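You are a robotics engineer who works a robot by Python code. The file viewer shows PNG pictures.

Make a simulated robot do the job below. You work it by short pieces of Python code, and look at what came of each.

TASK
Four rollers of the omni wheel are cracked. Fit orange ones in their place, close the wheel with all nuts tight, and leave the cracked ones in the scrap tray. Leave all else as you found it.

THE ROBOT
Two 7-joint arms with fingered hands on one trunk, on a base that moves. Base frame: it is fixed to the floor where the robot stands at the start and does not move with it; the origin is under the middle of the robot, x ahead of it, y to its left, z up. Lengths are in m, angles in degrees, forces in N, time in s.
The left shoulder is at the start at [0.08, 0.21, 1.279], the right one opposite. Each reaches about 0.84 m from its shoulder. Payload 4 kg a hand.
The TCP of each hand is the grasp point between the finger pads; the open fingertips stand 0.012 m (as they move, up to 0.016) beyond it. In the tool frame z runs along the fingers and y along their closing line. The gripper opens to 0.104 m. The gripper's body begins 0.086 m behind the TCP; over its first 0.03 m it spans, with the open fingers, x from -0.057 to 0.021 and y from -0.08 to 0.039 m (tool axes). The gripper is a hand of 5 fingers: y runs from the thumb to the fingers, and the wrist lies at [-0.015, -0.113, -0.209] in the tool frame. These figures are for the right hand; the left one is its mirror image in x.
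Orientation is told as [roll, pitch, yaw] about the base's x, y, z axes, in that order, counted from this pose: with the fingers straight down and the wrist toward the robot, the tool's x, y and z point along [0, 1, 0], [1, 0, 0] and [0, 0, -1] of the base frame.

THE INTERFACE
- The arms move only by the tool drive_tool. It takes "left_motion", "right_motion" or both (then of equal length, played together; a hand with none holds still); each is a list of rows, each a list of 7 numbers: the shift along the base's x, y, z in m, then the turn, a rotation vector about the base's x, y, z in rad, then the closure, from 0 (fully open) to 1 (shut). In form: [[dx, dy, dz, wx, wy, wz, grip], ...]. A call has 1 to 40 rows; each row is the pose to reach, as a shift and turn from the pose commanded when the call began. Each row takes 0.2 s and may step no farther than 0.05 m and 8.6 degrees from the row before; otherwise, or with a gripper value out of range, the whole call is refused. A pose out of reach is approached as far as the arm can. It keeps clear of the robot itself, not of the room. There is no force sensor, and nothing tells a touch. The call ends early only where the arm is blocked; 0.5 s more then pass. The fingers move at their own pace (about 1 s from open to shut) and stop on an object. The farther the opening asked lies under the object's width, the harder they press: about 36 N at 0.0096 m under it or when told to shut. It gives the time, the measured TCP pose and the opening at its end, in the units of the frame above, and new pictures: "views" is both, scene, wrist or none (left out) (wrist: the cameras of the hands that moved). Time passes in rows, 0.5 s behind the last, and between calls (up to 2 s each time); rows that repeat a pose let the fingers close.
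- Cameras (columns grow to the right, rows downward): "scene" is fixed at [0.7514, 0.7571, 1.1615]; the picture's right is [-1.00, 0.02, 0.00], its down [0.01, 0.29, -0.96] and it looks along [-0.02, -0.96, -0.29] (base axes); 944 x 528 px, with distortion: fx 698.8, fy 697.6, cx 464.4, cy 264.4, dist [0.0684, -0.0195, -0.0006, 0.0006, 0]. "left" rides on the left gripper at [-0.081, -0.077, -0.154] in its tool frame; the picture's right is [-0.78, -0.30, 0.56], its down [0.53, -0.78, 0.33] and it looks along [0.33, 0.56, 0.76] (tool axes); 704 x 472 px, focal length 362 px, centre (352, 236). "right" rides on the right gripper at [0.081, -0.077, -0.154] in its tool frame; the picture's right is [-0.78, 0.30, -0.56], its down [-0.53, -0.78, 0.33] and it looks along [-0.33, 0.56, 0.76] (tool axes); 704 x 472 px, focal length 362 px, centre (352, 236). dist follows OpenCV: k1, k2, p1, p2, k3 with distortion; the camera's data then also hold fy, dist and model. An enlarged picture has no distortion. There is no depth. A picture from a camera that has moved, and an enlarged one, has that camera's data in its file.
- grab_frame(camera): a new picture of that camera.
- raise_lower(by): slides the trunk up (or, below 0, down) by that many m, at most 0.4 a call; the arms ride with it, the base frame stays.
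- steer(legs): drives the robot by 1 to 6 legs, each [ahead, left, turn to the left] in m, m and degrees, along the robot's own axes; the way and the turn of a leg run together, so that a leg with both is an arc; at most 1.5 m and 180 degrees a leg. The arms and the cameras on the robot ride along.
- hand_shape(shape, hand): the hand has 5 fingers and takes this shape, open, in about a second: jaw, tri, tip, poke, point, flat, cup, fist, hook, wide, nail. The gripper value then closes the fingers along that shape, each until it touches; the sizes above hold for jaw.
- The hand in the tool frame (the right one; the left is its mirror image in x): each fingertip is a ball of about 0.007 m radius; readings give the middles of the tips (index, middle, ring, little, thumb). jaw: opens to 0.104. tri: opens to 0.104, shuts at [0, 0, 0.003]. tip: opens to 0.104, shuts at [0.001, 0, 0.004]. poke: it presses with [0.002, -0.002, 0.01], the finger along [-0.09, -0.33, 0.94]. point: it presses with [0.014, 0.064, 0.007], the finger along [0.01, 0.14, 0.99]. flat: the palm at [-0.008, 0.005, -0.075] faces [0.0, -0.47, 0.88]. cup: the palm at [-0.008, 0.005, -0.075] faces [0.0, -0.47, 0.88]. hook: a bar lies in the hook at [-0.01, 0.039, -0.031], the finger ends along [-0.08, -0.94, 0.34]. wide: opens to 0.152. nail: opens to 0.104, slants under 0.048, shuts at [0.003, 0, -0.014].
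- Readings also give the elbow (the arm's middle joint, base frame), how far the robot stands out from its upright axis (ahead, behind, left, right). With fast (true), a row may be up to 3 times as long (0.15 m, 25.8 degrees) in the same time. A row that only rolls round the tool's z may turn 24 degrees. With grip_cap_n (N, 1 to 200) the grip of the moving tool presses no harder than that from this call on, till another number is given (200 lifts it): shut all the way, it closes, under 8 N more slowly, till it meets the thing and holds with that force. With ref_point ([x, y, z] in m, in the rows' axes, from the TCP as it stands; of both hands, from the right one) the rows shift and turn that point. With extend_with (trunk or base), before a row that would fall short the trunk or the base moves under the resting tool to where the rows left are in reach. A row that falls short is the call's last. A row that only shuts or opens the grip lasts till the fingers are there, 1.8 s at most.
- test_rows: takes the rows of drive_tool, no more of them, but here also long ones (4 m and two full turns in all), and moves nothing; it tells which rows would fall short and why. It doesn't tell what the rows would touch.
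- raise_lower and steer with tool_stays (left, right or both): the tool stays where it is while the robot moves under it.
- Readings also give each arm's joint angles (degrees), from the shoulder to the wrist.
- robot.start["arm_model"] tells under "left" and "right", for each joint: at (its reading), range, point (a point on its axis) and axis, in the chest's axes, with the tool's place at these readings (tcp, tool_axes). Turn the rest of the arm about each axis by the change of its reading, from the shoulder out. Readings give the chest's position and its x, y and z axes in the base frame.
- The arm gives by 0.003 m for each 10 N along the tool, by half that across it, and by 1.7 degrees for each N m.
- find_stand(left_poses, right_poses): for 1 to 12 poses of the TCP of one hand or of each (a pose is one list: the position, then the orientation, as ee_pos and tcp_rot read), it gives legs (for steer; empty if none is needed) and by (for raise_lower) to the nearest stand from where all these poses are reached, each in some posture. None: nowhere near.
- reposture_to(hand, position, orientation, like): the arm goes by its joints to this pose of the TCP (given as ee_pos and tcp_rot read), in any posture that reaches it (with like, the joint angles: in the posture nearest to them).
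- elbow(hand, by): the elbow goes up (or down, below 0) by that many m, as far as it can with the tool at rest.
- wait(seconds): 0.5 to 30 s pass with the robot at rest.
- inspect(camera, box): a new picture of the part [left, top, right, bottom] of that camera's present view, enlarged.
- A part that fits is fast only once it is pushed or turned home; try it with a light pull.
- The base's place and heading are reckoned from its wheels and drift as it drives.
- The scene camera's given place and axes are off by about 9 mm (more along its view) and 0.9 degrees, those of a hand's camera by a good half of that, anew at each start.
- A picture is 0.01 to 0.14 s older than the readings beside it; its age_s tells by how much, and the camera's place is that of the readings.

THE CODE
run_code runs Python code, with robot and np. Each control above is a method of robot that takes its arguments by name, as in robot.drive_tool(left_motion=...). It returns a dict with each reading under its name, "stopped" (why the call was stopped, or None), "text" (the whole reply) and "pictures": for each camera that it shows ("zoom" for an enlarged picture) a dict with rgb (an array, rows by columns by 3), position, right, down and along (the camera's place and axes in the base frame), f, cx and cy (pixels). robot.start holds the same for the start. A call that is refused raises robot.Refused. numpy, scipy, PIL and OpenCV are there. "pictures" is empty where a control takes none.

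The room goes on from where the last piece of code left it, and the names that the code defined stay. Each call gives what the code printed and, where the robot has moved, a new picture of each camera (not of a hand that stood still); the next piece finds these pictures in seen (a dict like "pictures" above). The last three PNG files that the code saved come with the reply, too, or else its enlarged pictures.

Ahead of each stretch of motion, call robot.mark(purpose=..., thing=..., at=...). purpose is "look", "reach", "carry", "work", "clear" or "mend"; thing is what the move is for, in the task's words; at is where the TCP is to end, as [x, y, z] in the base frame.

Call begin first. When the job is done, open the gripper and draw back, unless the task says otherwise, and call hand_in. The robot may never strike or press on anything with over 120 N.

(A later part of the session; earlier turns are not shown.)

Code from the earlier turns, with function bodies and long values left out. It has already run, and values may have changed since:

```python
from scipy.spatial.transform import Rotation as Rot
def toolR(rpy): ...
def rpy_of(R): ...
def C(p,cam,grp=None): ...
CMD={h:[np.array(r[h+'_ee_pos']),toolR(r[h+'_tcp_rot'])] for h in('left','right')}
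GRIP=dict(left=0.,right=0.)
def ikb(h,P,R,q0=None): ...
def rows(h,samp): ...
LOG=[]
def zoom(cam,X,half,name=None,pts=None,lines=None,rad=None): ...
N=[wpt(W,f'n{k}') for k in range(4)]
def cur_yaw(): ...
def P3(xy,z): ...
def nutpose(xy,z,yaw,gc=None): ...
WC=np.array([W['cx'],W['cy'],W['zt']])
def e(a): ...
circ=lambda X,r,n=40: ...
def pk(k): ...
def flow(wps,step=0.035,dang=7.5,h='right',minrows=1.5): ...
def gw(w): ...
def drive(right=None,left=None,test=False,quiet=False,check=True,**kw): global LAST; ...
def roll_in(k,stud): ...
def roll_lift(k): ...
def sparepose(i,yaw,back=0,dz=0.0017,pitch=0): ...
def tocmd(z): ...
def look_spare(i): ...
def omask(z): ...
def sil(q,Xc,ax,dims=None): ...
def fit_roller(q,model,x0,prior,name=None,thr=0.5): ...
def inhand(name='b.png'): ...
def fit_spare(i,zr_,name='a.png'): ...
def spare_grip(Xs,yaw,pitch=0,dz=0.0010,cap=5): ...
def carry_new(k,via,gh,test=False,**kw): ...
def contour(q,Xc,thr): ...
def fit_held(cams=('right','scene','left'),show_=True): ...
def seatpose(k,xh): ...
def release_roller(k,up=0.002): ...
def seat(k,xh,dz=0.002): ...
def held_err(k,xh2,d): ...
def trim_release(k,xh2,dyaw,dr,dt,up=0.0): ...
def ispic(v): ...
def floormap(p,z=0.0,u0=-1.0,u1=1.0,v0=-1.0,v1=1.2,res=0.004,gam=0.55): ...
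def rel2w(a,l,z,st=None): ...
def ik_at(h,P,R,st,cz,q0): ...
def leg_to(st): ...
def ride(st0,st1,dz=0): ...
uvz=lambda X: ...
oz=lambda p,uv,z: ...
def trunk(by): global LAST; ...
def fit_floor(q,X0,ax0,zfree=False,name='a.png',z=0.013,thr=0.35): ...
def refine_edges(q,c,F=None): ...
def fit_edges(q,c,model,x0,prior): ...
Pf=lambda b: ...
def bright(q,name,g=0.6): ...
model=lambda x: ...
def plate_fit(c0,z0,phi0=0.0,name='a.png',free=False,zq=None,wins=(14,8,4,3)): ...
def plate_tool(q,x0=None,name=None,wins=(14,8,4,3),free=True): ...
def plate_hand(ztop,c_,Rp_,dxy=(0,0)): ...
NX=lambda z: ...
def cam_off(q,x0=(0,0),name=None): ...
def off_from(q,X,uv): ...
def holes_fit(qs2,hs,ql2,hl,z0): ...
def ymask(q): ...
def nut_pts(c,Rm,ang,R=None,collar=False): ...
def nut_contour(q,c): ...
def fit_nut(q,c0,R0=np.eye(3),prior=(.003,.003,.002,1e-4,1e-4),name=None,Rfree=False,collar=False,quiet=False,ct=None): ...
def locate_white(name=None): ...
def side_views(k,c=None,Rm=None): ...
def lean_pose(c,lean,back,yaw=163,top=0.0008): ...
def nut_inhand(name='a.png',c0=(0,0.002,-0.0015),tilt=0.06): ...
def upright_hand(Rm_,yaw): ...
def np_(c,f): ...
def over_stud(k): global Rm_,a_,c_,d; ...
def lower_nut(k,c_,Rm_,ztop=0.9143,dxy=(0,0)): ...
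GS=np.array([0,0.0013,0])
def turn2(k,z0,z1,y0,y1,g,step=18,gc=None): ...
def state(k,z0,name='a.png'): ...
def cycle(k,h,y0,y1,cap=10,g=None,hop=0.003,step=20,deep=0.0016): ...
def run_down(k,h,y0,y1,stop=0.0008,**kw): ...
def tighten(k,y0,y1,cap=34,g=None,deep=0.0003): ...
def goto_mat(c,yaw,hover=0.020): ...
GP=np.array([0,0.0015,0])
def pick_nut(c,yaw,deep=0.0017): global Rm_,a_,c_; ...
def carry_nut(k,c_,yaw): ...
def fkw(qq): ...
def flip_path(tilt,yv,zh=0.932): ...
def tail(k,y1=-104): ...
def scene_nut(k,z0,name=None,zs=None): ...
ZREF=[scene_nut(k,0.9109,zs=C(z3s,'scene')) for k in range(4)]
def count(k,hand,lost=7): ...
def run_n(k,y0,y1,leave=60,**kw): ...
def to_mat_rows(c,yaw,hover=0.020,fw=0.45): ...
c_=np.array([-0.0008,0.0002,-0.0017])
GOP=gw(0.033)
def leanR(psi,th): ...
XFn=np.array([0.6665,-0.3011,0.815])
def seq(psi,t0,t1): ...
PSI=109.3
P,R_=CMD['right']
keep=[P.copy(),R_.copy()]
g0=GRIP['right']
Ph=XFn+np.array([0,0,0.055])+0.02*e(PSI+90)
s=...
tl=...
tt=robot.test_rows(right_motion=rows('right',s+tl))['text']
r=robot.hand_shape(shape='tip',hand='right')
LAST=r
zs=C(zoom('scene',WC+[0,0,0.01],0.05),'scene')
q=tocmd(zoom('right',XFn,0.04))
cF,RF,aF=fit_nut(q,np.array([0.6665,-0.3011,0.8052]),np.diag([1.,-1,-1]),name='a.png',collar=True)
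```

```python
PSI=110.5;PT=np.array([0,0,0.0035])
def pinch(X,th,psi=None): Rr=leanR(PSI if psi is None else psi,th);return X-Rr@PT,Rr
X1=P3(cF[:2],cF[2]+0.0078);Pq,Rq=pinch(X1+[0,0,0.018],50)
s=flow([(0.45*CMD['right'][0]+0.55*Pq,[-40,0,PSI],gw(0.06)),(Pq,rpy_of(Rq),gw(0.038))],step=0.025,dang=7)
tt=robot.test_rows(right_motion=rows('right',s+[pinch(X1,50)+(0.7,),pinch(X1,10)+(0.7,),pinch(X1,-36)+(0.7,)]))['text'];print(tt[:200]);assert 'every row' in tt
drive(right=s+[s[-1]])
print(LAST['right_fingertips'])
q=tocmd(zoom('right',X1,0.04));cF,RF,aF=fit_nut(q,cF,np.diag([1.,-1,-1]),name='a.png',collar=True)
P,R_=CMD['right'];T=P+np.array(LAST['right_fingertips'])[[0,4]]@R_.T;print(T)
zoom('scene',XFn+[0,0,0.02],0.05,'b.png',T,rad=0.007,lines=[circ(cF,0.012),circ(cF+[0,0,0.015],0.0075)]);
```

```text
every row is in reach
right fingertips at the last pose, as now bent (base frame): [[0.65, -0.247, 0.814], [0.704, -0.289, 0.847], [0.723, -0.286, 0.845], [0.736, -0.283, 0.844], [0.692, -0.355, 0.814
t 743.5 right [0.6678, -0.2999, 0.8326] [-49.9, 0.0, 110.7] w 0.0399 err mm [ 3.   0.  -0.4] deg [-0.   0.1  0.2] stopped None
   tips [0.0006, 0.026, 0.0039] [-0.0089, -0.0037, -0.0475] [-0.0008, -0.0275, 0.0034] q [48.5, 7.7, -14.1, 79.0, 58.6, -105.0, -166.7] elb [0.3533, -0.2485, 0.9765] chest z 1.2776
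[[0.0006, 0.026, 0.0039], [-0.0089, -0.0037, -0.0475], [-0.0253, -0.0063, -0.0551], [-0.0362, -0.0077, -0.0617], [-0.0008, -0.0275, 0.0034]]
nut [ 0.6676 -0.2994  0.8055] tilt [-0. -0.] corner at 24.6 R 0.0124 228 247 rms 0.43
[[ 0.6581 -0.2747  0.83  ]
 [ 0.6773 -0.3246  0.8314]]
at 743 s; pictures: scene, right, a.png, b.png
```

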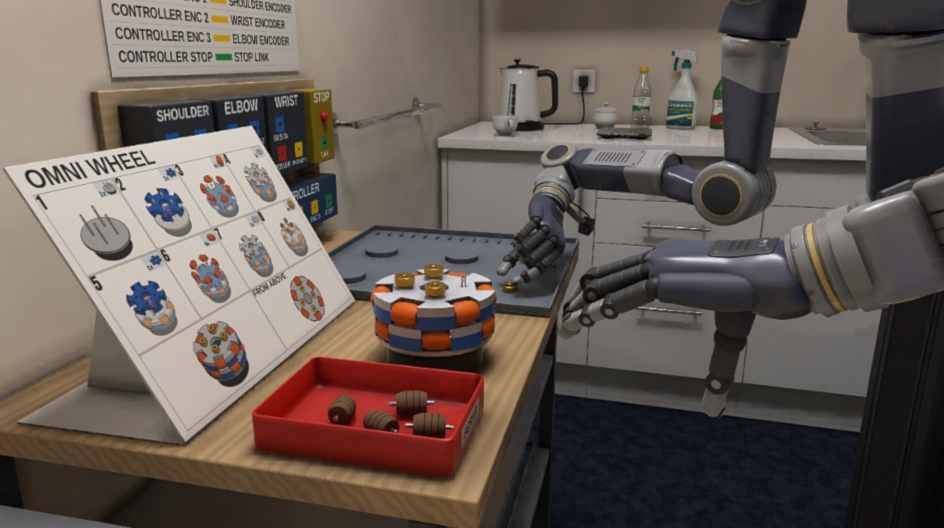

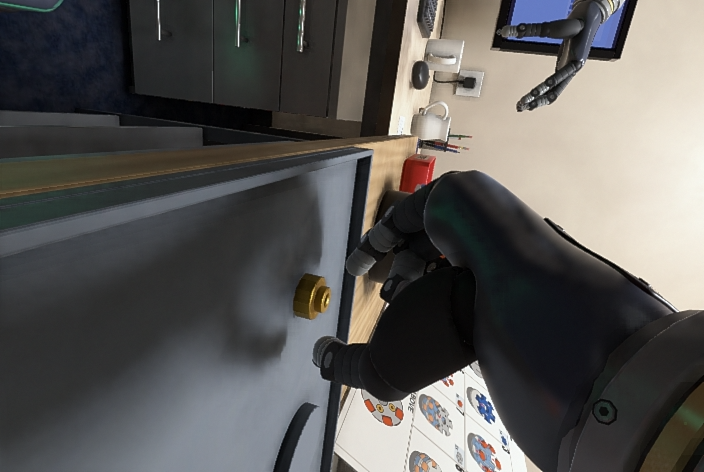

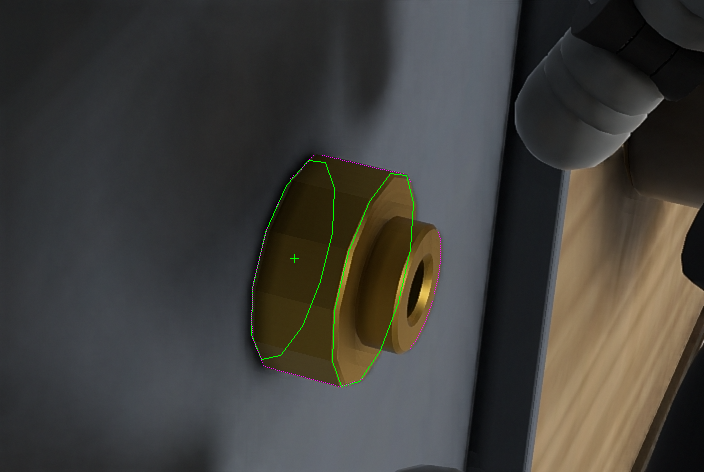

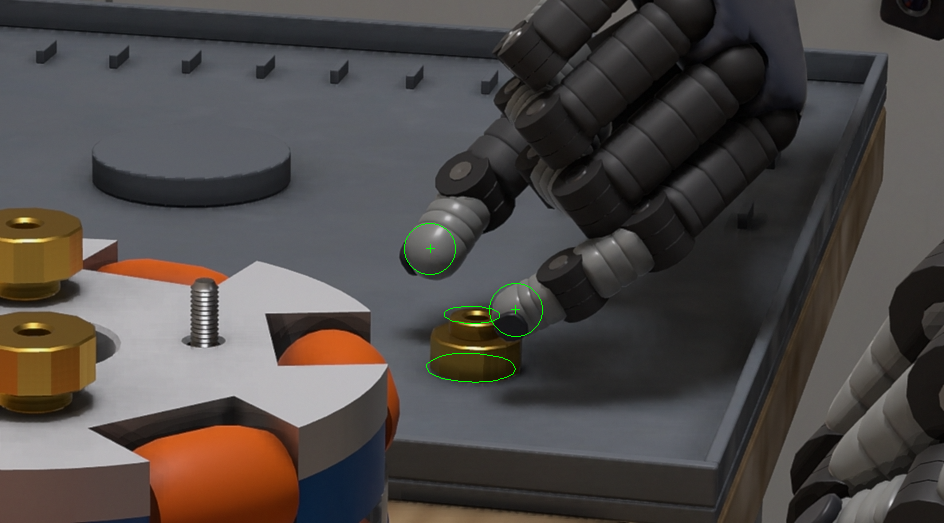

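```python
X1=P3(cF[:2],cF[2]+0.0077);g=GRIP['right'];WT=0.0195
s=[pinch(X1+[0,0,h],50)+(g,) for h in(0.011,0.004,0.0)]+[pinch(X1,50)+(gw(WT),)]
drive(right=s,grip_cap_n=8)
def flip_state(c0,R0,name='a.png',pr=(.002,.002,.002,.1,.1)):
    q=tocmd(zoom('right',c0-0.006*R0[:,2],0.04));c,Rm,a=fit_nut(q,c0,R0,prior=pr,name=name,collar=True)
    P,R_=CMD['right'];pp=P+R_@PT;print('pinch point in the nut frame mm',(Rm.T@(pp-c)*1000).round(1),'axis (u\',v\',z)',np.round([Rm[:,2]@e(PSI+90),Rm[:,2]@e(PSI),Rm[2,2]],3))
    zoom('scene',pp+[0,0,0.01],0.05,'b.png');return c,Rm
cN,RN=flip_state(cF,np.diag([1.,-1,-1]))
```

```text
t 745.0 right [0.6674, -0.3004, 0.8154] [-49.9, 0.0, 110.7] w 0.0247 err mm [ 2.3 -0.  -0.1] deg [-0.   0.1  0.2] stopped None
   tips [0.0002, 0.0189, 0.0039] [-0.0089, -0.0037, -0.0475] [-0.001, -0.0209, 0.0027] q [48.3, 7.9, -14.1, 75.6, 58.0, -103.2, -169.5] elb [0.3505, -0.2488, 0.9777] chest z 1.2776
nut [ 0.6676 -0.2997  0.8051] tilt [0. 0.] corner at 25.2 R 0.0124 211 232 rms 0.39
pinch point in the nut frame mm [ 0.  -0.3 -8.1] axis (u',v',z) [-0.001  0.    -1.   ]
at 745 s; pictures: scene, right, a.png, b.png
```

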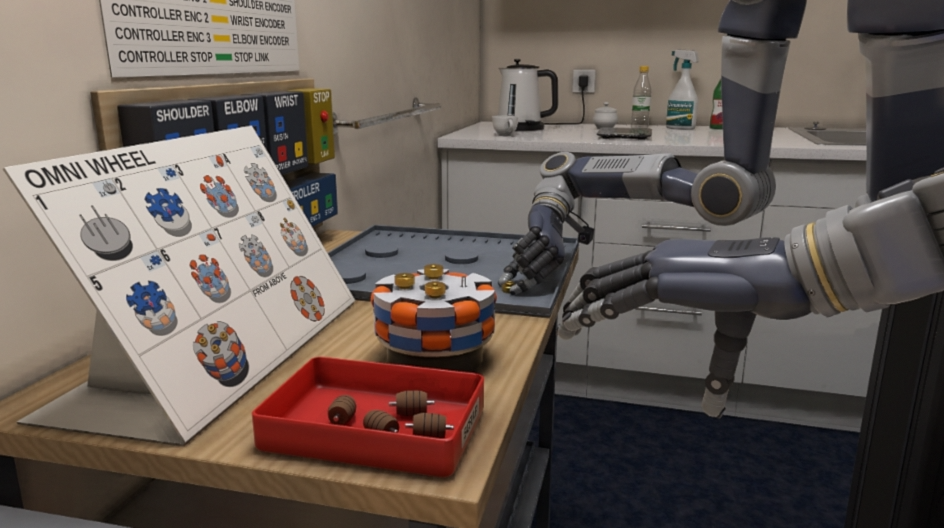

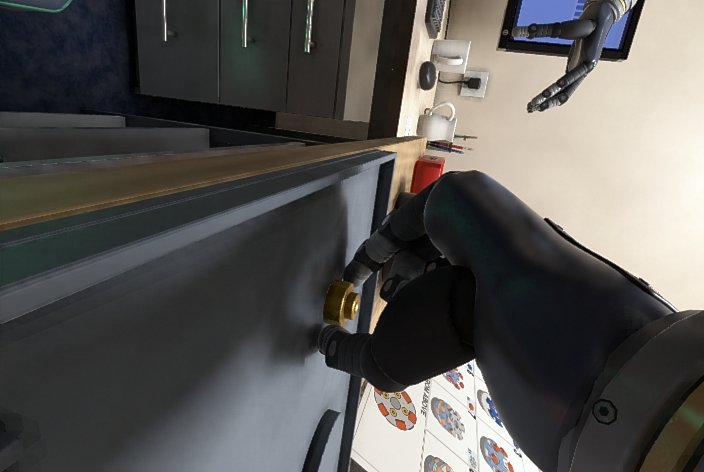

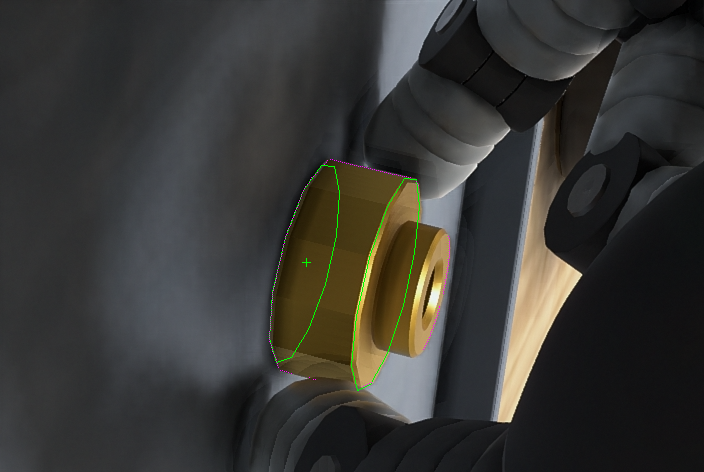

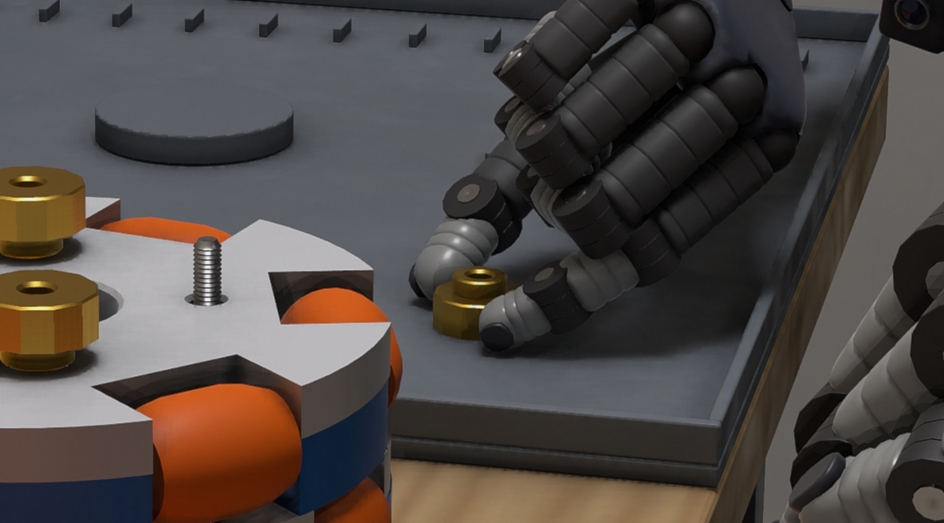

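```python
ZF=0.8053
def roll_rows(X,t0,t1,hfun,g,step=7.2):
    n=int(np.ceil(abs(t1-t0)/step))+1;w=np.ones(n);w[0]=w[-1]=0.5;f=np.cumsum(w)/w.sum()
    return [pinch(P3(X[:2],ZF+hfun(abs(t1-t0)*a,a)),t0+(t1-t0)*a)+(g,) for a in f]
need=lambda ph:0.0081*np.cos(np.radians(ph))+0.012*np.sin(np.radians(ph))
g=GRIP['right']
s=[pinch(X1+[0,0,0.002],50)+(g,)]+roll_rows(X1,50,-35,lambda ph,a:need(ph)+0.0025*min(1,(1-a)*5)+0.0002,g)
drive(right=s)
def nutR(ph): return leanR(PSI,50-ph)@leanR(PSI,50).T@np.diag([1.,-1,-1])
P,R_=CMD['right'];R0n=nutR(85);c0=P+R_@PT+0.0081*R0n[:,2]
cN,RN=flip_state(c0,R0n,pr=(.003,.003,.003,.3,.3))
```

```text
t 748.2 right [0.6728, -0.2988, 0.8213] [35.3, 0.2, 110.5] w 0.0206 err mm [ 3.3 -0.1  0.3] deg [-0.3  0.2 -0. ] stopped None
   tips [0.0002, 0.0156, 0.0041] [-0.0074, -0.0033, -0.0524] [-0.0001, -0.0199, 0.003] q [10.6, 52.3, -32.9, 18.3, 45.7, -114.0, -108.0] elb [0.5533, -0.3176, 1.0804] chest z 1.277
nut [ 0.6603 -0.3033  0.8174] tilt [0.1 1.1] corner at 25.1 R 0.0124 182 204 rms 0.48
pinch point in the nut frame mm [-0.3 -1.  -8.2] axis (u',v',z) [ 0.994 -0.005 -0.105]
at 748 s; pictures: scene, right, a.png, b.png
```

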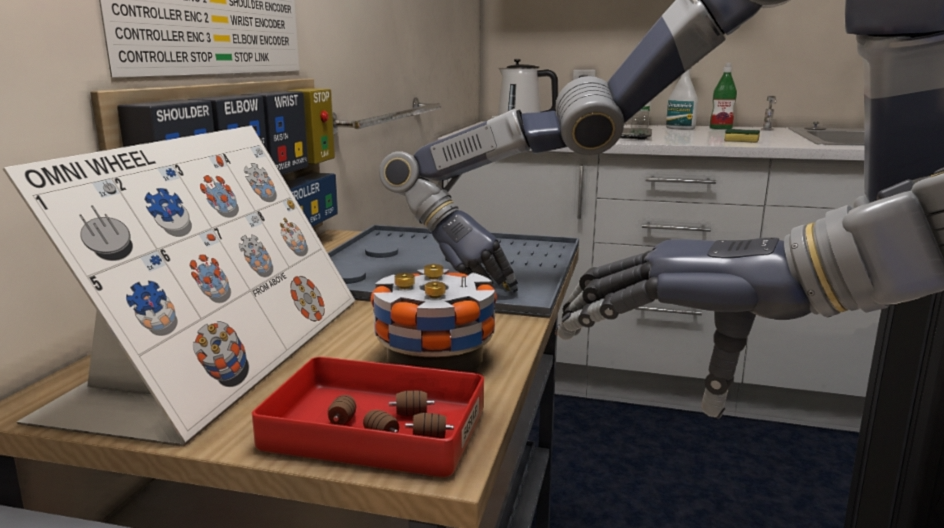

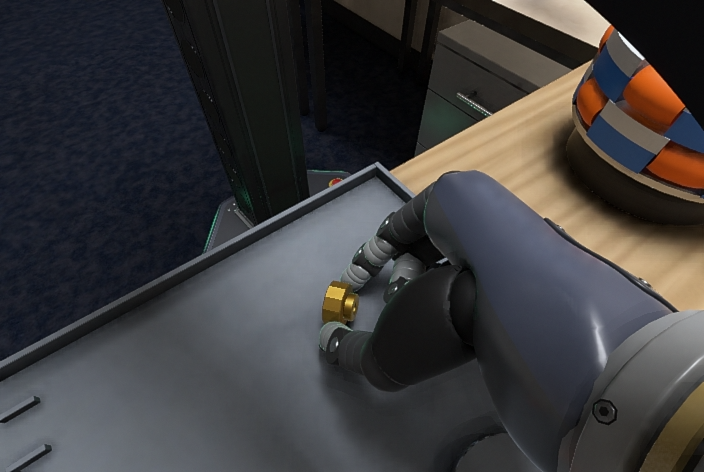

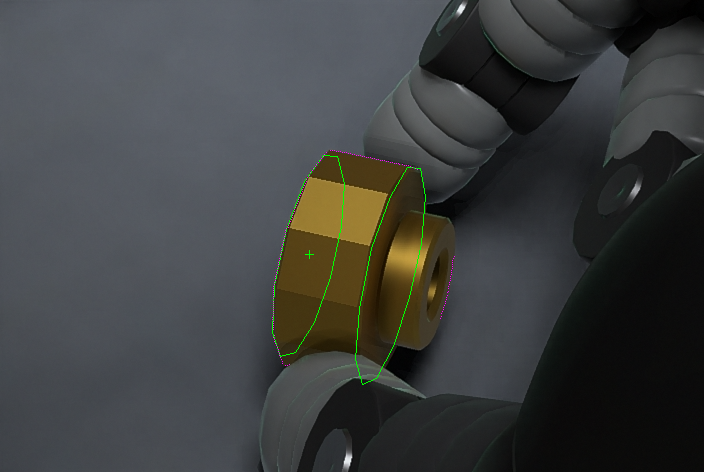

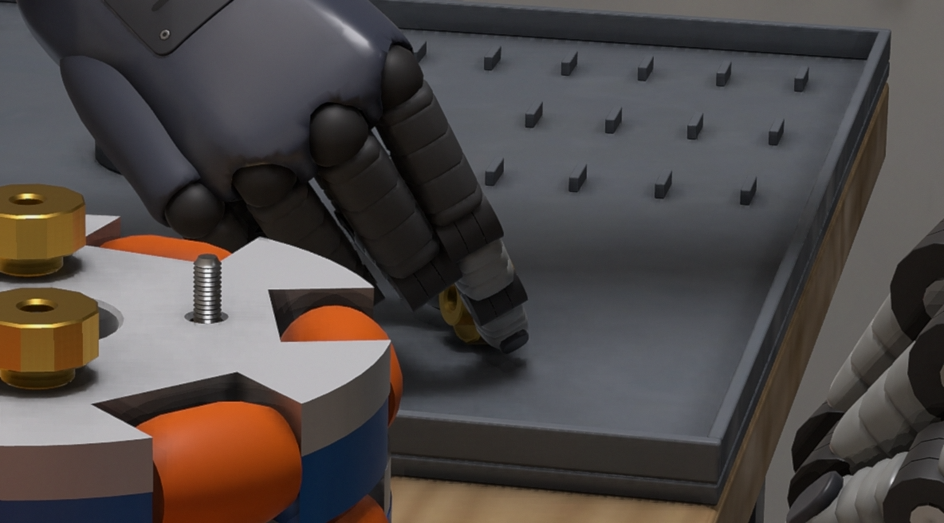

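```python
P,R_=CMD['right'];pp=P+R_@PT;go=gw(0.038)
X2=P3((cN-0.0058*RN[:,2])[:2]-0.001*e(PSI+90)[:2],ZF+0.0125)
s=[(P,R_,go)]+[pinch(pp+(X2-pp)*(i+1)/12+[0,0,0.002*np.sin(np.pi*(i+1)/12)],-35+83*f)+(go,) for i,f in enumerate(np.cumsum(np.r_[0.5,np.ones(10),0.5])/11)]
drive(right=s)
R0n=nutR(90);cN,RN=flip_state(P3((X2+0.0055*R0n[:,2])[:2],ZF+0.012),R0n,pr=(.003,.003,.002,.2,.2))
```

```text
t 752.0 right [0.6672, -0.3018, 0.8196] [-48.2, 0.0, 110.5] w 0.0388 err mm [ 3.  -0.  -0.5] deg [ 0.1 -0.2 -0. ] stopped None
   tips [-0.0002, 0.0275, 0.0042] [-0.009, -0.0045, -0.0477] [-0.0002, -0.0265, 0.0029] q [54.9, 8.6, -22.4, 77.0, 58.6, -102.9, -166.4] elb [0.3468, -0.2537, 0.9788] chest z 1.2761
nut [ 0.6614 -0.3039  0.8185] tilt [ 3. -0.] corner at 24.6 R 0.0124 290 292 rms 0.31
pinch point in the nut frame mm [ 0.3 -1.5 -5.9] axis (u',v',z) [ 0.999  0.049 -0.018]
at 752 s; pictures: scene, right, a.png, b.png
```

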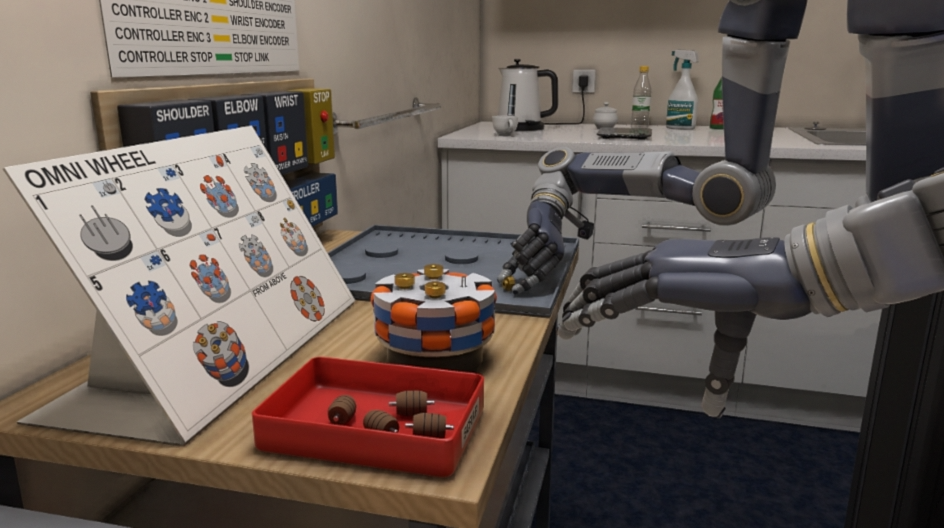

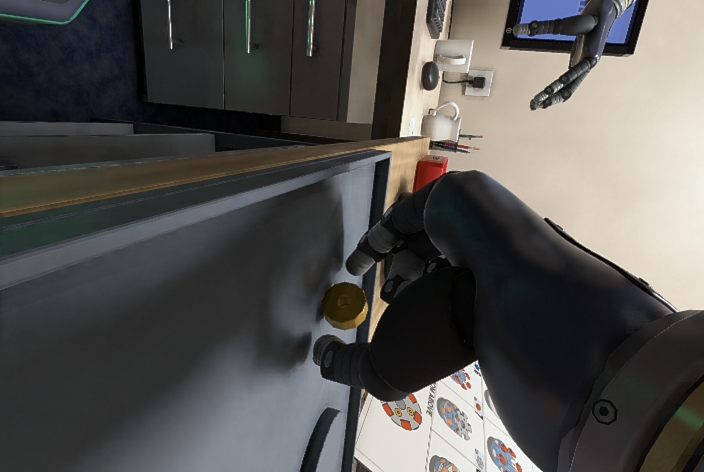

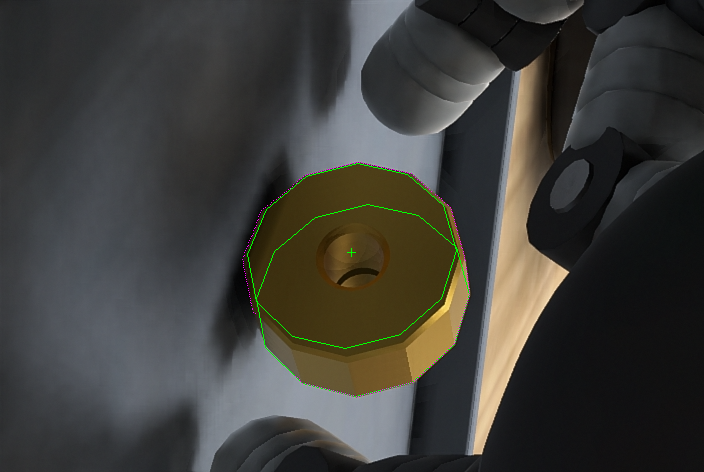

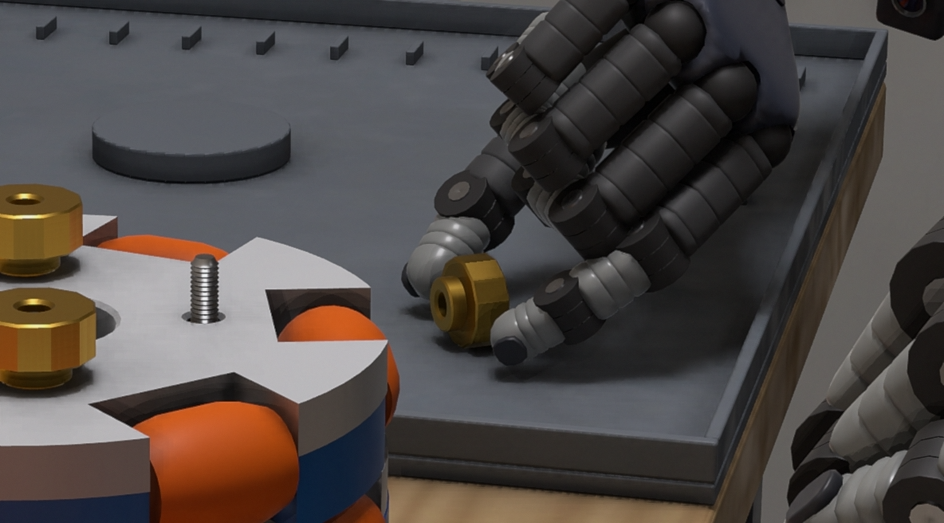

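```python
PSI-=2.5;X2=cN-0.0055*RN[:,2];ZF=cN[2]-0.012-0.0004
drive(right=[pinch(X2,48)+(go,),pinch(X2,48)+(gw(WT),)],grip_cap_n=8)
cN,RN=flip_state(cN,RN,pr=(.002,.002,.002,.1,.1))
need2=lambda ph:max(0.012*np.cos(np.radians(ph))+0.005*np.sin(np.radians(ph)),0.0075*np.cos(np.radians(ph))+0.0095*np.sin(np.radians(ph)))
g=GRIP['right']
s=[pinch(X2+[0,0,0.002],48)+(g,)]+roll_rows(X2,48,-38,lambda ph,a:need2(ph)+0.0025*min(1,(1-a)*5)+0.0002,g)
drive(right=s)
P,R_=CMD['right'];R0n=leanR(PSI,-38)@leanR(PSI,48).T@RN
cN,RN=flip_state(P+R_@PT+0.0055*R0n[:,2],R0n,pr=(.003,.003,.003,.3,.3))
```

```text
t 753.2 right [0.6672, -0.3024, 0.8201] [-48.1, -0.1, 108.1] w 0.0192 err mm [ 3.   0.7 -0.9] deg [ 0.1 -0.1  0.1] stopped None
   tips [-0.0006, 0.0165, 0.0042] [-0.0091, -0.0041, -0.0512] [0.0004, -0.0172, 0.0023] q [55.3, 7.3, -21.9, 78.3, 58.4, -101.9, -165.2] elb [0.3472, -0.2503, 0.9792] chest z 1.2761
nut [ 0.6613 -0.3047  0.8186] tilt [ 1.  -0.6] corner at 25.7 R 0.0124 236 259 rms 0.29
pinch point in the nut frame mm [-0.2 -0.7 -5.8] axis (u',v',z) [ 1.     0.026 -0.015]
t 756.6 right [0.6726, -0.3008, 0.8183] [38.2, 0.0, 108.0] w 0.0192 err mm [ 3.9  0.8 -0.8] deg [-0.1  0.2  0. ] stopped None
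   tips [-0.0004, 0.0172, 0.0041] [-0.0078, -0.0034, -0.0515] [0.0004, -0.0172, 0.0023] q [7.9, 56.4, -33.5, 7.5, 47.2, -111.4, -109.0] elb [0.5671, -0.3094, 1.0971] chest z 1.2769
nut [ 0.6661 -0.3027  0.8198] tilt [-8.5  0.5] corner at 22.9 R 0.0124 177 241 rms 0.49
pinch point in the nut frame mm [-0.4  0.3 -3.5] axis (u',v',z) [ 0.04  -0.115  0.993]
at 757 s; pictures: scene, right, a.png, b.png
```

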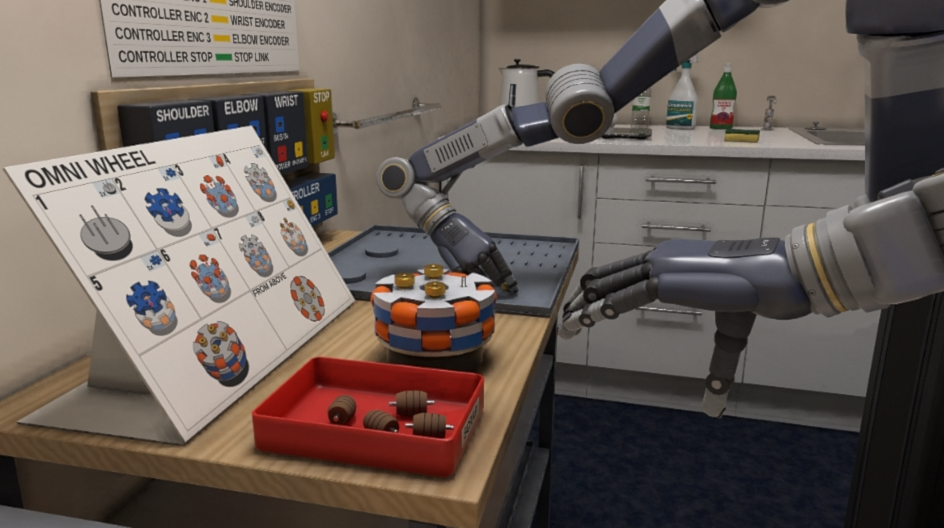

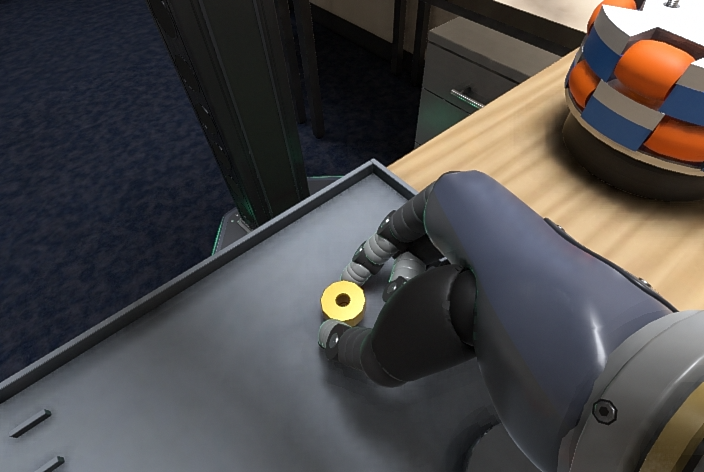

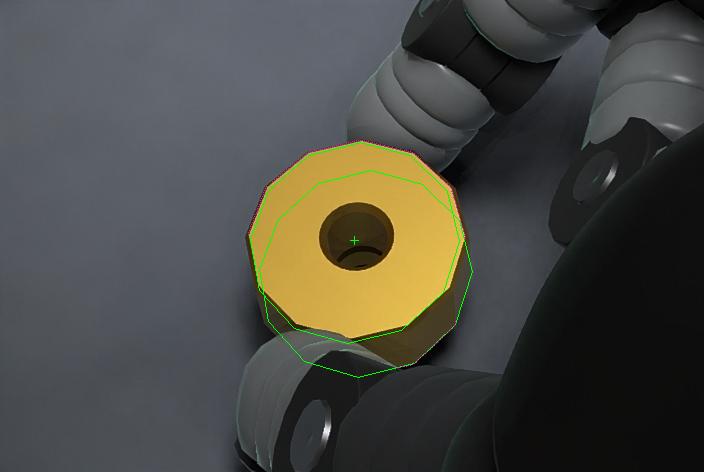

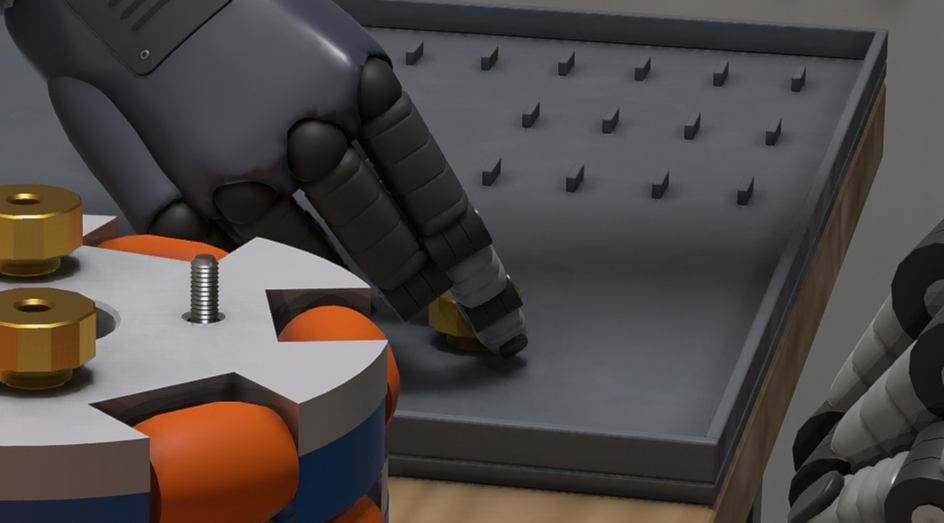

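```python
P,R_=CMD['right'];c0=np.array([0.6665,-0.3025,0.821]);a0=rpy_of(R_)
robot.mark(purpose='reach',thing='nut',at=list(map(float,c0)))
s=[(P,R_,go)];keep=[P.copy(),R_.copy()];g0=GRIP['right'];GRIP['right']=go
s+=flow([(P+[0,0,0.010],a0-[6,0,0],go),(nutpose(c0,0.853,138,GP)[0],[0,0,138],0.35)],dang=7.8);GRIP['right']=g0
drive(right=s)
r=robot.hand_shape(shape='tri',hand='right');LAST=r;LOG.append(r);GRIP['right']=0.0
q=tocmd(zoom('right',c0,0.045));cE,_,aE=fit_nut(q,c0,name='a.png');zoom('scene',c0+[0,0,0.01],0.05,'b.png');
```

```text
Traceback (most recent call last):
  File "code203", line 5, in <module>
    drive(right=s)
    ~~~~~^^^^^^^^^
  File "code66", line 14, in drive
    r=robot.drive_tool(**a,**kw);LAST=r;LOG.append(r)
Refused: row 10 steps farther than a row can; nothing moved
at 757 s; pictures: scene
```

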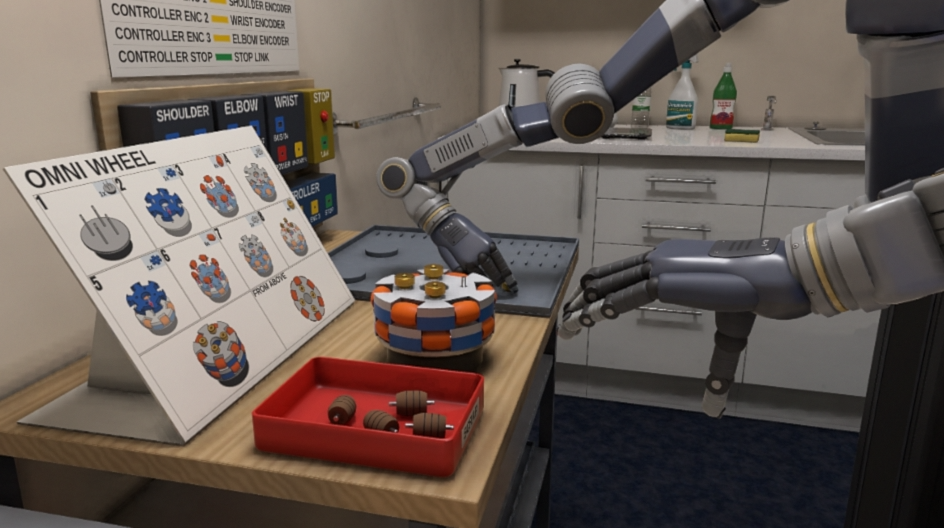

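```python
P,R_=CMD['right'];go=gw(0.038);rp=np.array(rpy_of(R_));print(rp)
s=[(P,R_,go)]+flow([(P+[0,0,0.01],rp-[6,0,0],go),(nutpose(c0,0.853,138,GP)[0],[0,0,138],0.35)],dang=6.5)
for a in s: print(a[0].round(4),np.round(rpy_of(a[1]),1),round(a[2],3))
```

```text
[ 38.   0. 108.]
[ 0.6687 -0.3016  0.8191] [ 38.   0. 108.] 0.631
[ 0.6687 -0.3016  0.825 ] [ 34.8   0.  108. ] 0.7
[ 0.6687 -0.3016  0.8298] [ 31.4   0.  108. ] 0.621
[ 0.6687 -0.3016  0.8338] [ 27.8   0.  108.7] 0.567
[ 0.6686 -0.3017  0.8377] [ 24.2   0.  110.4] 0.516
[ 0.6685 -0.3019  0.8413] [ 20.5   0.  113. ] 0.47
[ 0.6684 -0.3021  0.8446] [ 16.6   0.  116.5] 0.429
[ 0.6682 -0.3024  0.8475] [ 12.7   0.  120.8] 0.396
[ 0.668  -0.3027  0.85  ] [  8.6   0.  125.9] 0.371
[ 0.6678 -0.3031  0.8518] [  4.4   0.  131.6] 0.356
[ 0.6676 -0.3035  0.853 ] [  0.   0. 138.] 0.35
at 757 s; pictures: none, as the robot has not moved
```

```python
s=[(a[0],a[1],min(a[2],go)) for a in s]
robot.mark(purpose='clear',thing='nut',at=list(map(float,s[-1][0])))
drive(right=s,grip_cap_n=8)
r=robot.hand_shape(shape='tri',hand='right'); LAST=r; GRIP['right']=0.0
q=tocmd(zoom('right',c0,0.045)); cE,_,aE=fit_nut(q,c0,name='a.png')
print(r['right_joint angles'])
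```

```text
t 760.2 right [0.67, -0.3032, 0.8535] [-0.1, 0.1, 137.9] w 0.0689 err mm [2.4 0.3 0.5] deg [ 0.  -0.1 -0.1] stopped None
   tips [-0.0002, 0.0407, 0.0035] [-0.0093, -0.0042, -0.047] [-0.0002, -0.0418, 0.003] q [37.7, 42.7, -57.4, 62.9, 61.7, -115.5, -130.9] elb [0.464, -0.3846, 1.0524] chest z 1.2775
nut [ 0.6664 -0.3018  0.8215] tilt [-0.  0.] corner at 3.2 R 0.0124 233 248 rms 0.33
[37.6, 42.7, -57.4, 62.7, 61.7, -115.4, -130.9]
at 763 s; pictures: scene, right, a.png
```

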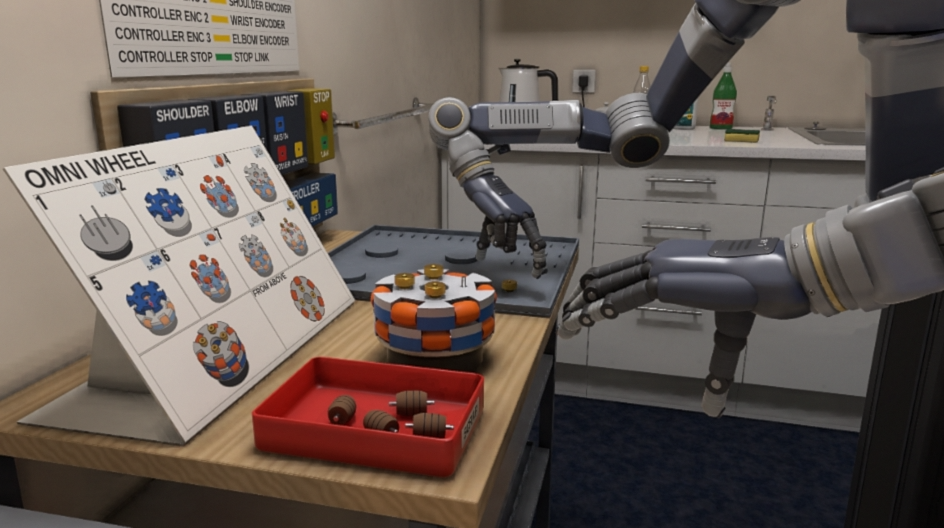

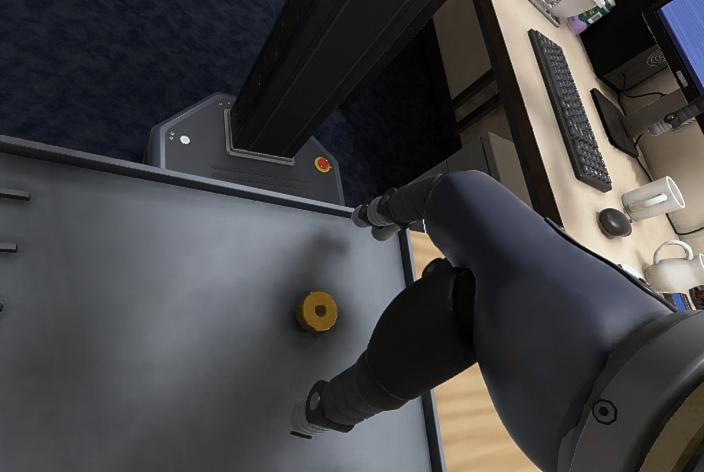

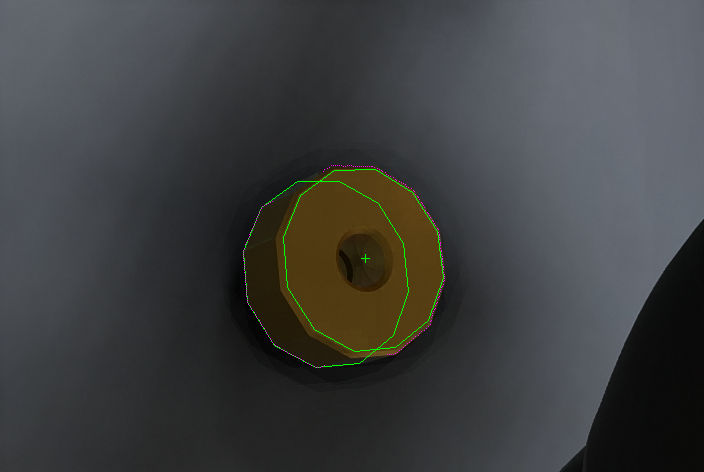

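```python
yaw=138.2
Ph,Rh=nutpose(cE,cE[2]+0.018,yaw,GP)
robot.mark(purpose='reach',thing='nut',at=list(map(float,nutpose(cE,cE[2]-0.0017,yaw,GP)[0])))
P,R_=CMD['right']
drive(right=[((P+Ph)/2,Rh,gw(0.07)),(Ph,Rh,gw(0.036))],grip_cap_n=8)
q=tocmd(zoom('right',cE,0.04)); cE2,_,aE=fit_nut(q,cE,prior=(.002,.002,.001,1e-4,1e-4),name='b.png')
print(cE2-cE, LAST['right_grip_width'])
```

```text
t 764.6 right [0.6693, -0.3038, 0.8398] [0.3, 0.0, 138.3] w 0.0581 err mm [ 1.8 -1.   0.3] deg [-0.2  0.2  0.1] stopped None
   tips [0.0086, 0.0363, 0.0037] [-0.009, 0.0371, 0.0045] [0.0001, -0.0339, 0.0034] q [38.3, 43.7, -61.7, 60.6, 64.1, -112.3, -131.9] elb [0.4635, -0.3848, 1.0555] chest z 1.2775
nut [ 0.6666 -0.3017  0.8213] tilt [-0.  0.] corner at 2.9 R 0.0124 259 273 rms 0.36
[ 0.0002  0.0001 -0.0002] 0.0581
at 765 s; pictures: scene, right, b.png
```

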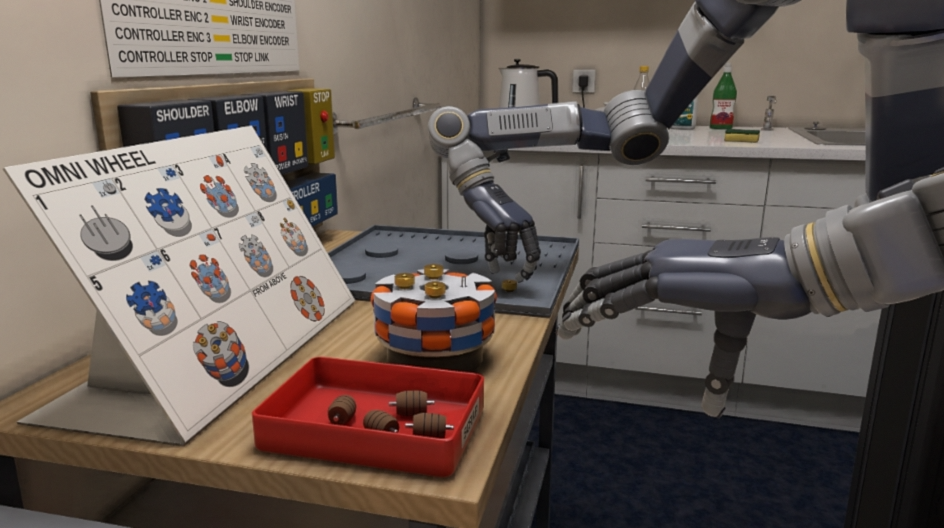

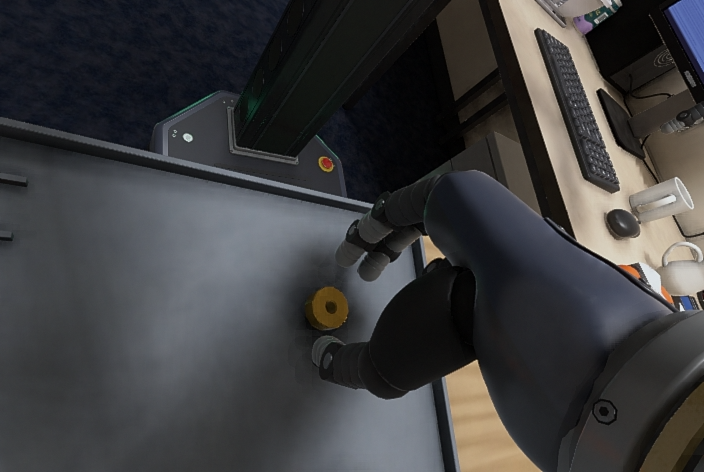

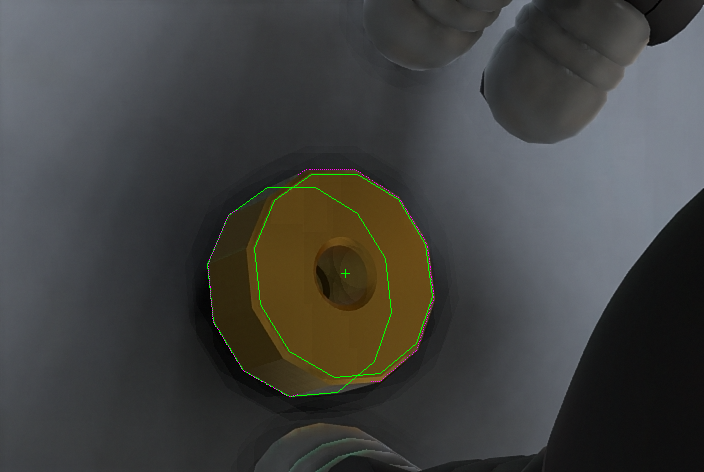

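```python
cE=np.array([cE2[0],cE2[1],0.8212])
pick_nut(cE,138.0)
print(c_,LAST['right_grip_width'],LAST['right_joint angles'])
```

```text
t 767.4 right [0.6692, -0.3034, 0.8181] [0.3, 0.0, 138.3] w 0.019 err mm [ 1.4 -0.7 -1.4] deg [-0.2  0.2  0.3] stopped None
   tips [0.0088, 0.0154, 0.0035] [-0.0085, 0.016, 0.0026] [0.0001, -0.0167, 0.003] q [38.6, 44.4, -66.1, 57.5, 66.4, -108.1, -133.3] elb [0.4646, -0.3927, 1.0575] chest z 1.278
nut [-0.0006  0.0006 -0.0025] tilt [-0.  -0.1] corner at 15.9 R 0.0124 210 244 rms 0.34
t 768.5 right [0.6696, -0.3025, 0.8332] [0.1, 0.0, 138.3] w 0.0189 err mm [ 1.8  0.2 -0.3] deg [-0.1  0.1  0.3] stopped None
   tips [0.0088, 0.0154, 0.0035] [-0.0097, 0.0166, 0.0035] [-0.0002, -0.0166, 0.0014] q [39.9, 46.2, -68.4, 59.7, 69.5, -108.7, -131.2] elb [0.4656, -0.3981, 1.0634] chest z 1.2782
nut [-0.0008  0.0009 -0.0022] tilt [0.5 0.2] corner at 15.5 R 0.0124 211 246 rms 0.37
[-0.0008  0.0009 -0.0022] 0.0189 [39.9, 46.2, -68.4, 59.7, 69.5, -108.7, -131.2]
at 768 s; pictures: scene, right, a.png
```

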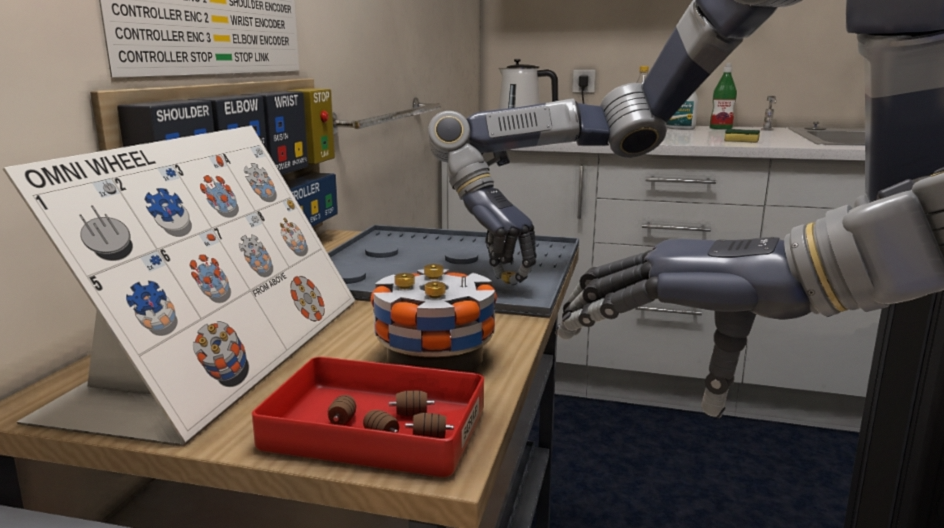

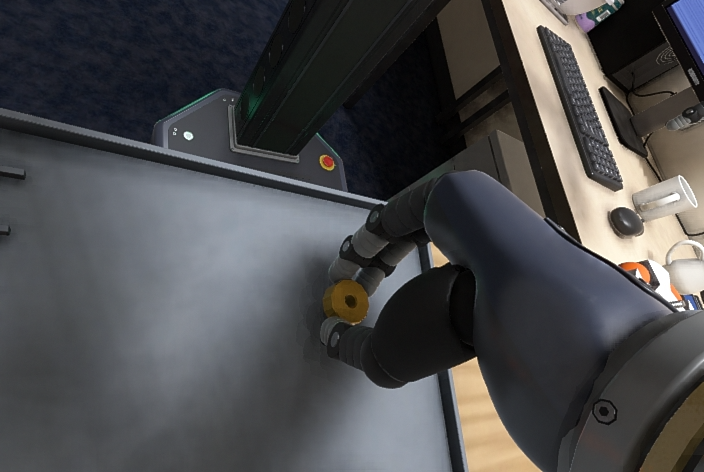

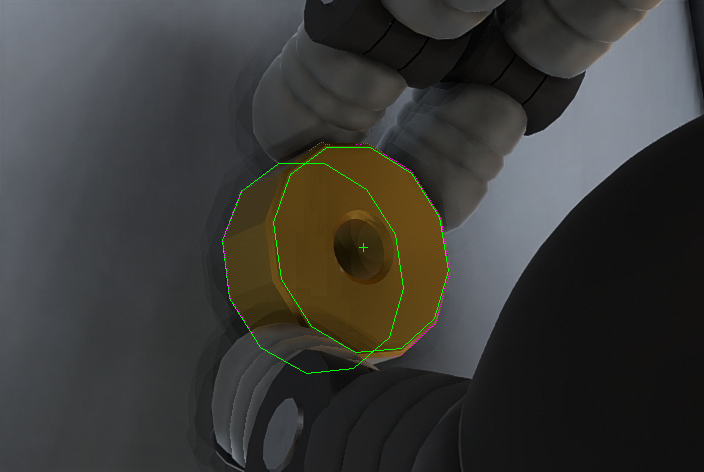

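```python
def carry_rows(k,c_,yaw):
    g=GRIP['right'];Rg=toolR([0,0,yaw]);Pe=P3(N[k][:2],0.9275)-Rg@c_;P,R_=CMD['right'];y0=cur_yaw();y0+=360*round((yaw-y0)/360)
    d=Pe-P;d[2]=0;L=np.linalg.norm(d);u=d/L;fy=lambda f:[0,0,y0+(yaw-y0)*f]
    Pw=P3((WC-0.11*u)[:2],0);Pw=P+u*((Pw-P)@u);Pw[2]=0.928
    return flow([(P+0.008*u+[0,0,0.020],fy(0.06),g),(Pw,fy(0.6),g),(Pe-0.02*u+[0,0,0.011],fy(0.97),g),(Pe,fy(1),g)],step=0.028,dang=7.8)
s=carry_rows(2,c_,141)
for a in s: print(a[0].round(4),np.round(rpy_of(a[1]),1))
drive(right=s+tail(2,-104),test=True)
print(N)
```

```text
[ 0.6687 -0.2995  0.845 ] [  0.    0.  138.1]
[ 0.6706 -0.2934  0.8561] [  0.    0.  138.2]
[ 0.674  -0.2821  0.8678] [  0.    0.  138.4]
[ 0.6792 -0.265   0.8802] [  0.    0.  138.6]
[ 0.6857 -0.2438  0.8926] [  0.    0.  138.8]
[ 0.693  -0.2199  0.9042] [  0.   0. 139.]
[ 0.7006 -0.1948  0.9144] [  0.    0.  139.3]
[ 0.7082 -0.17    0.9226] [  0.    0.  139.5]
[ 0.7152 -0.147   0.928 ] [  0.    0.  139.8]
[ 0.7225 -0.1231  0.9317] [  0.    0.  140.2]
[ 0.7301 -0.0981  0.9348] [  0.    0.  140.6]
[ 0.7364 -0.0776  0.9363] [  0.    0.  140.9]
[ 0.7405 -0.0641  0.9337] [  0.   0. 141.]
[ 0.7433 -0.0549  0.9253] [  0.   0. 141.]
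every row is in reach
right fingertips at the last pose, as now bent (base frame): [[0.751, -0.069, 0.909], [0.733, -0.066, 0.909], [0.723, -0.043, 0.979], [0.711, -0.038, 0.983], [0.75, -0.036, 0.911]]
[array([ 0.8149, -0.0494,  0.9107]), array([ 0.7768, -0.0157,  0.9107]), array([ 0.7431, -0.0537,  0.9107]), array([ 0.7811, -0.0875,  0.9107])]
at 768 s; pictures: scene
```

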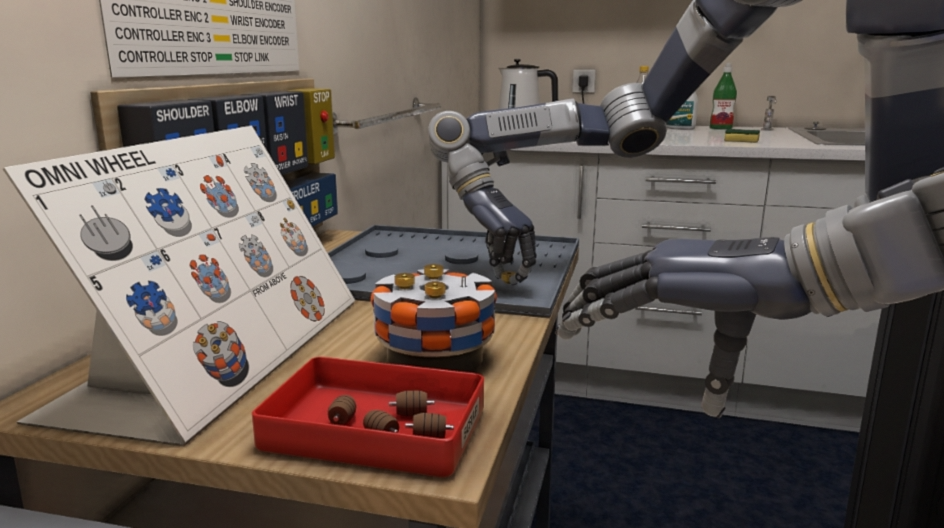

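```python
carry_nut(2,c_,141)
zs_,zl_=over_stud(2)
print(LAST['right_joint angles'])
```

```text
t 772.3 right [0.747, -0.0566, 0.9256] [0.0, 0.1, 140.8] w 0.0189 err mm [ 3.7 -1.7  0.3] deg [-0.1 -0.1 -0.2] stopped None
   tips [0.0088, 0.0154, 0.0035] [-0.0097, 0.0166, 0.0035] [-0.0002, -0.0166, 0.0014] q [1.1, 64.1, -69.8, 48.9, 93.1, -97.4, -105.3] elb [0.6018, -0.3015, 1.1414] chest z 1.2784
nut [-0.0008  0.0009 -0.0017] tilt [0.6 2.1] corner at 15.6 R 0.0124 100 158 rms 0.34
plate [ 0.7787 -0.051   0.8962] yaw -0.53 tilt [-0.  0.] 103 111 rms 0.36
hand true-cmd [ 0.76 -0.36 -0.31]
nut bottom - stud top mm [1.24 0.06 3.29] axis [-0.031 -0.023  0.999]
[1.1, 64.1, -69.8, 48.9, 93.1, -97.4, -105.3]
at 772 s; pictures: scene, right, a.png, b.png, c.png
```

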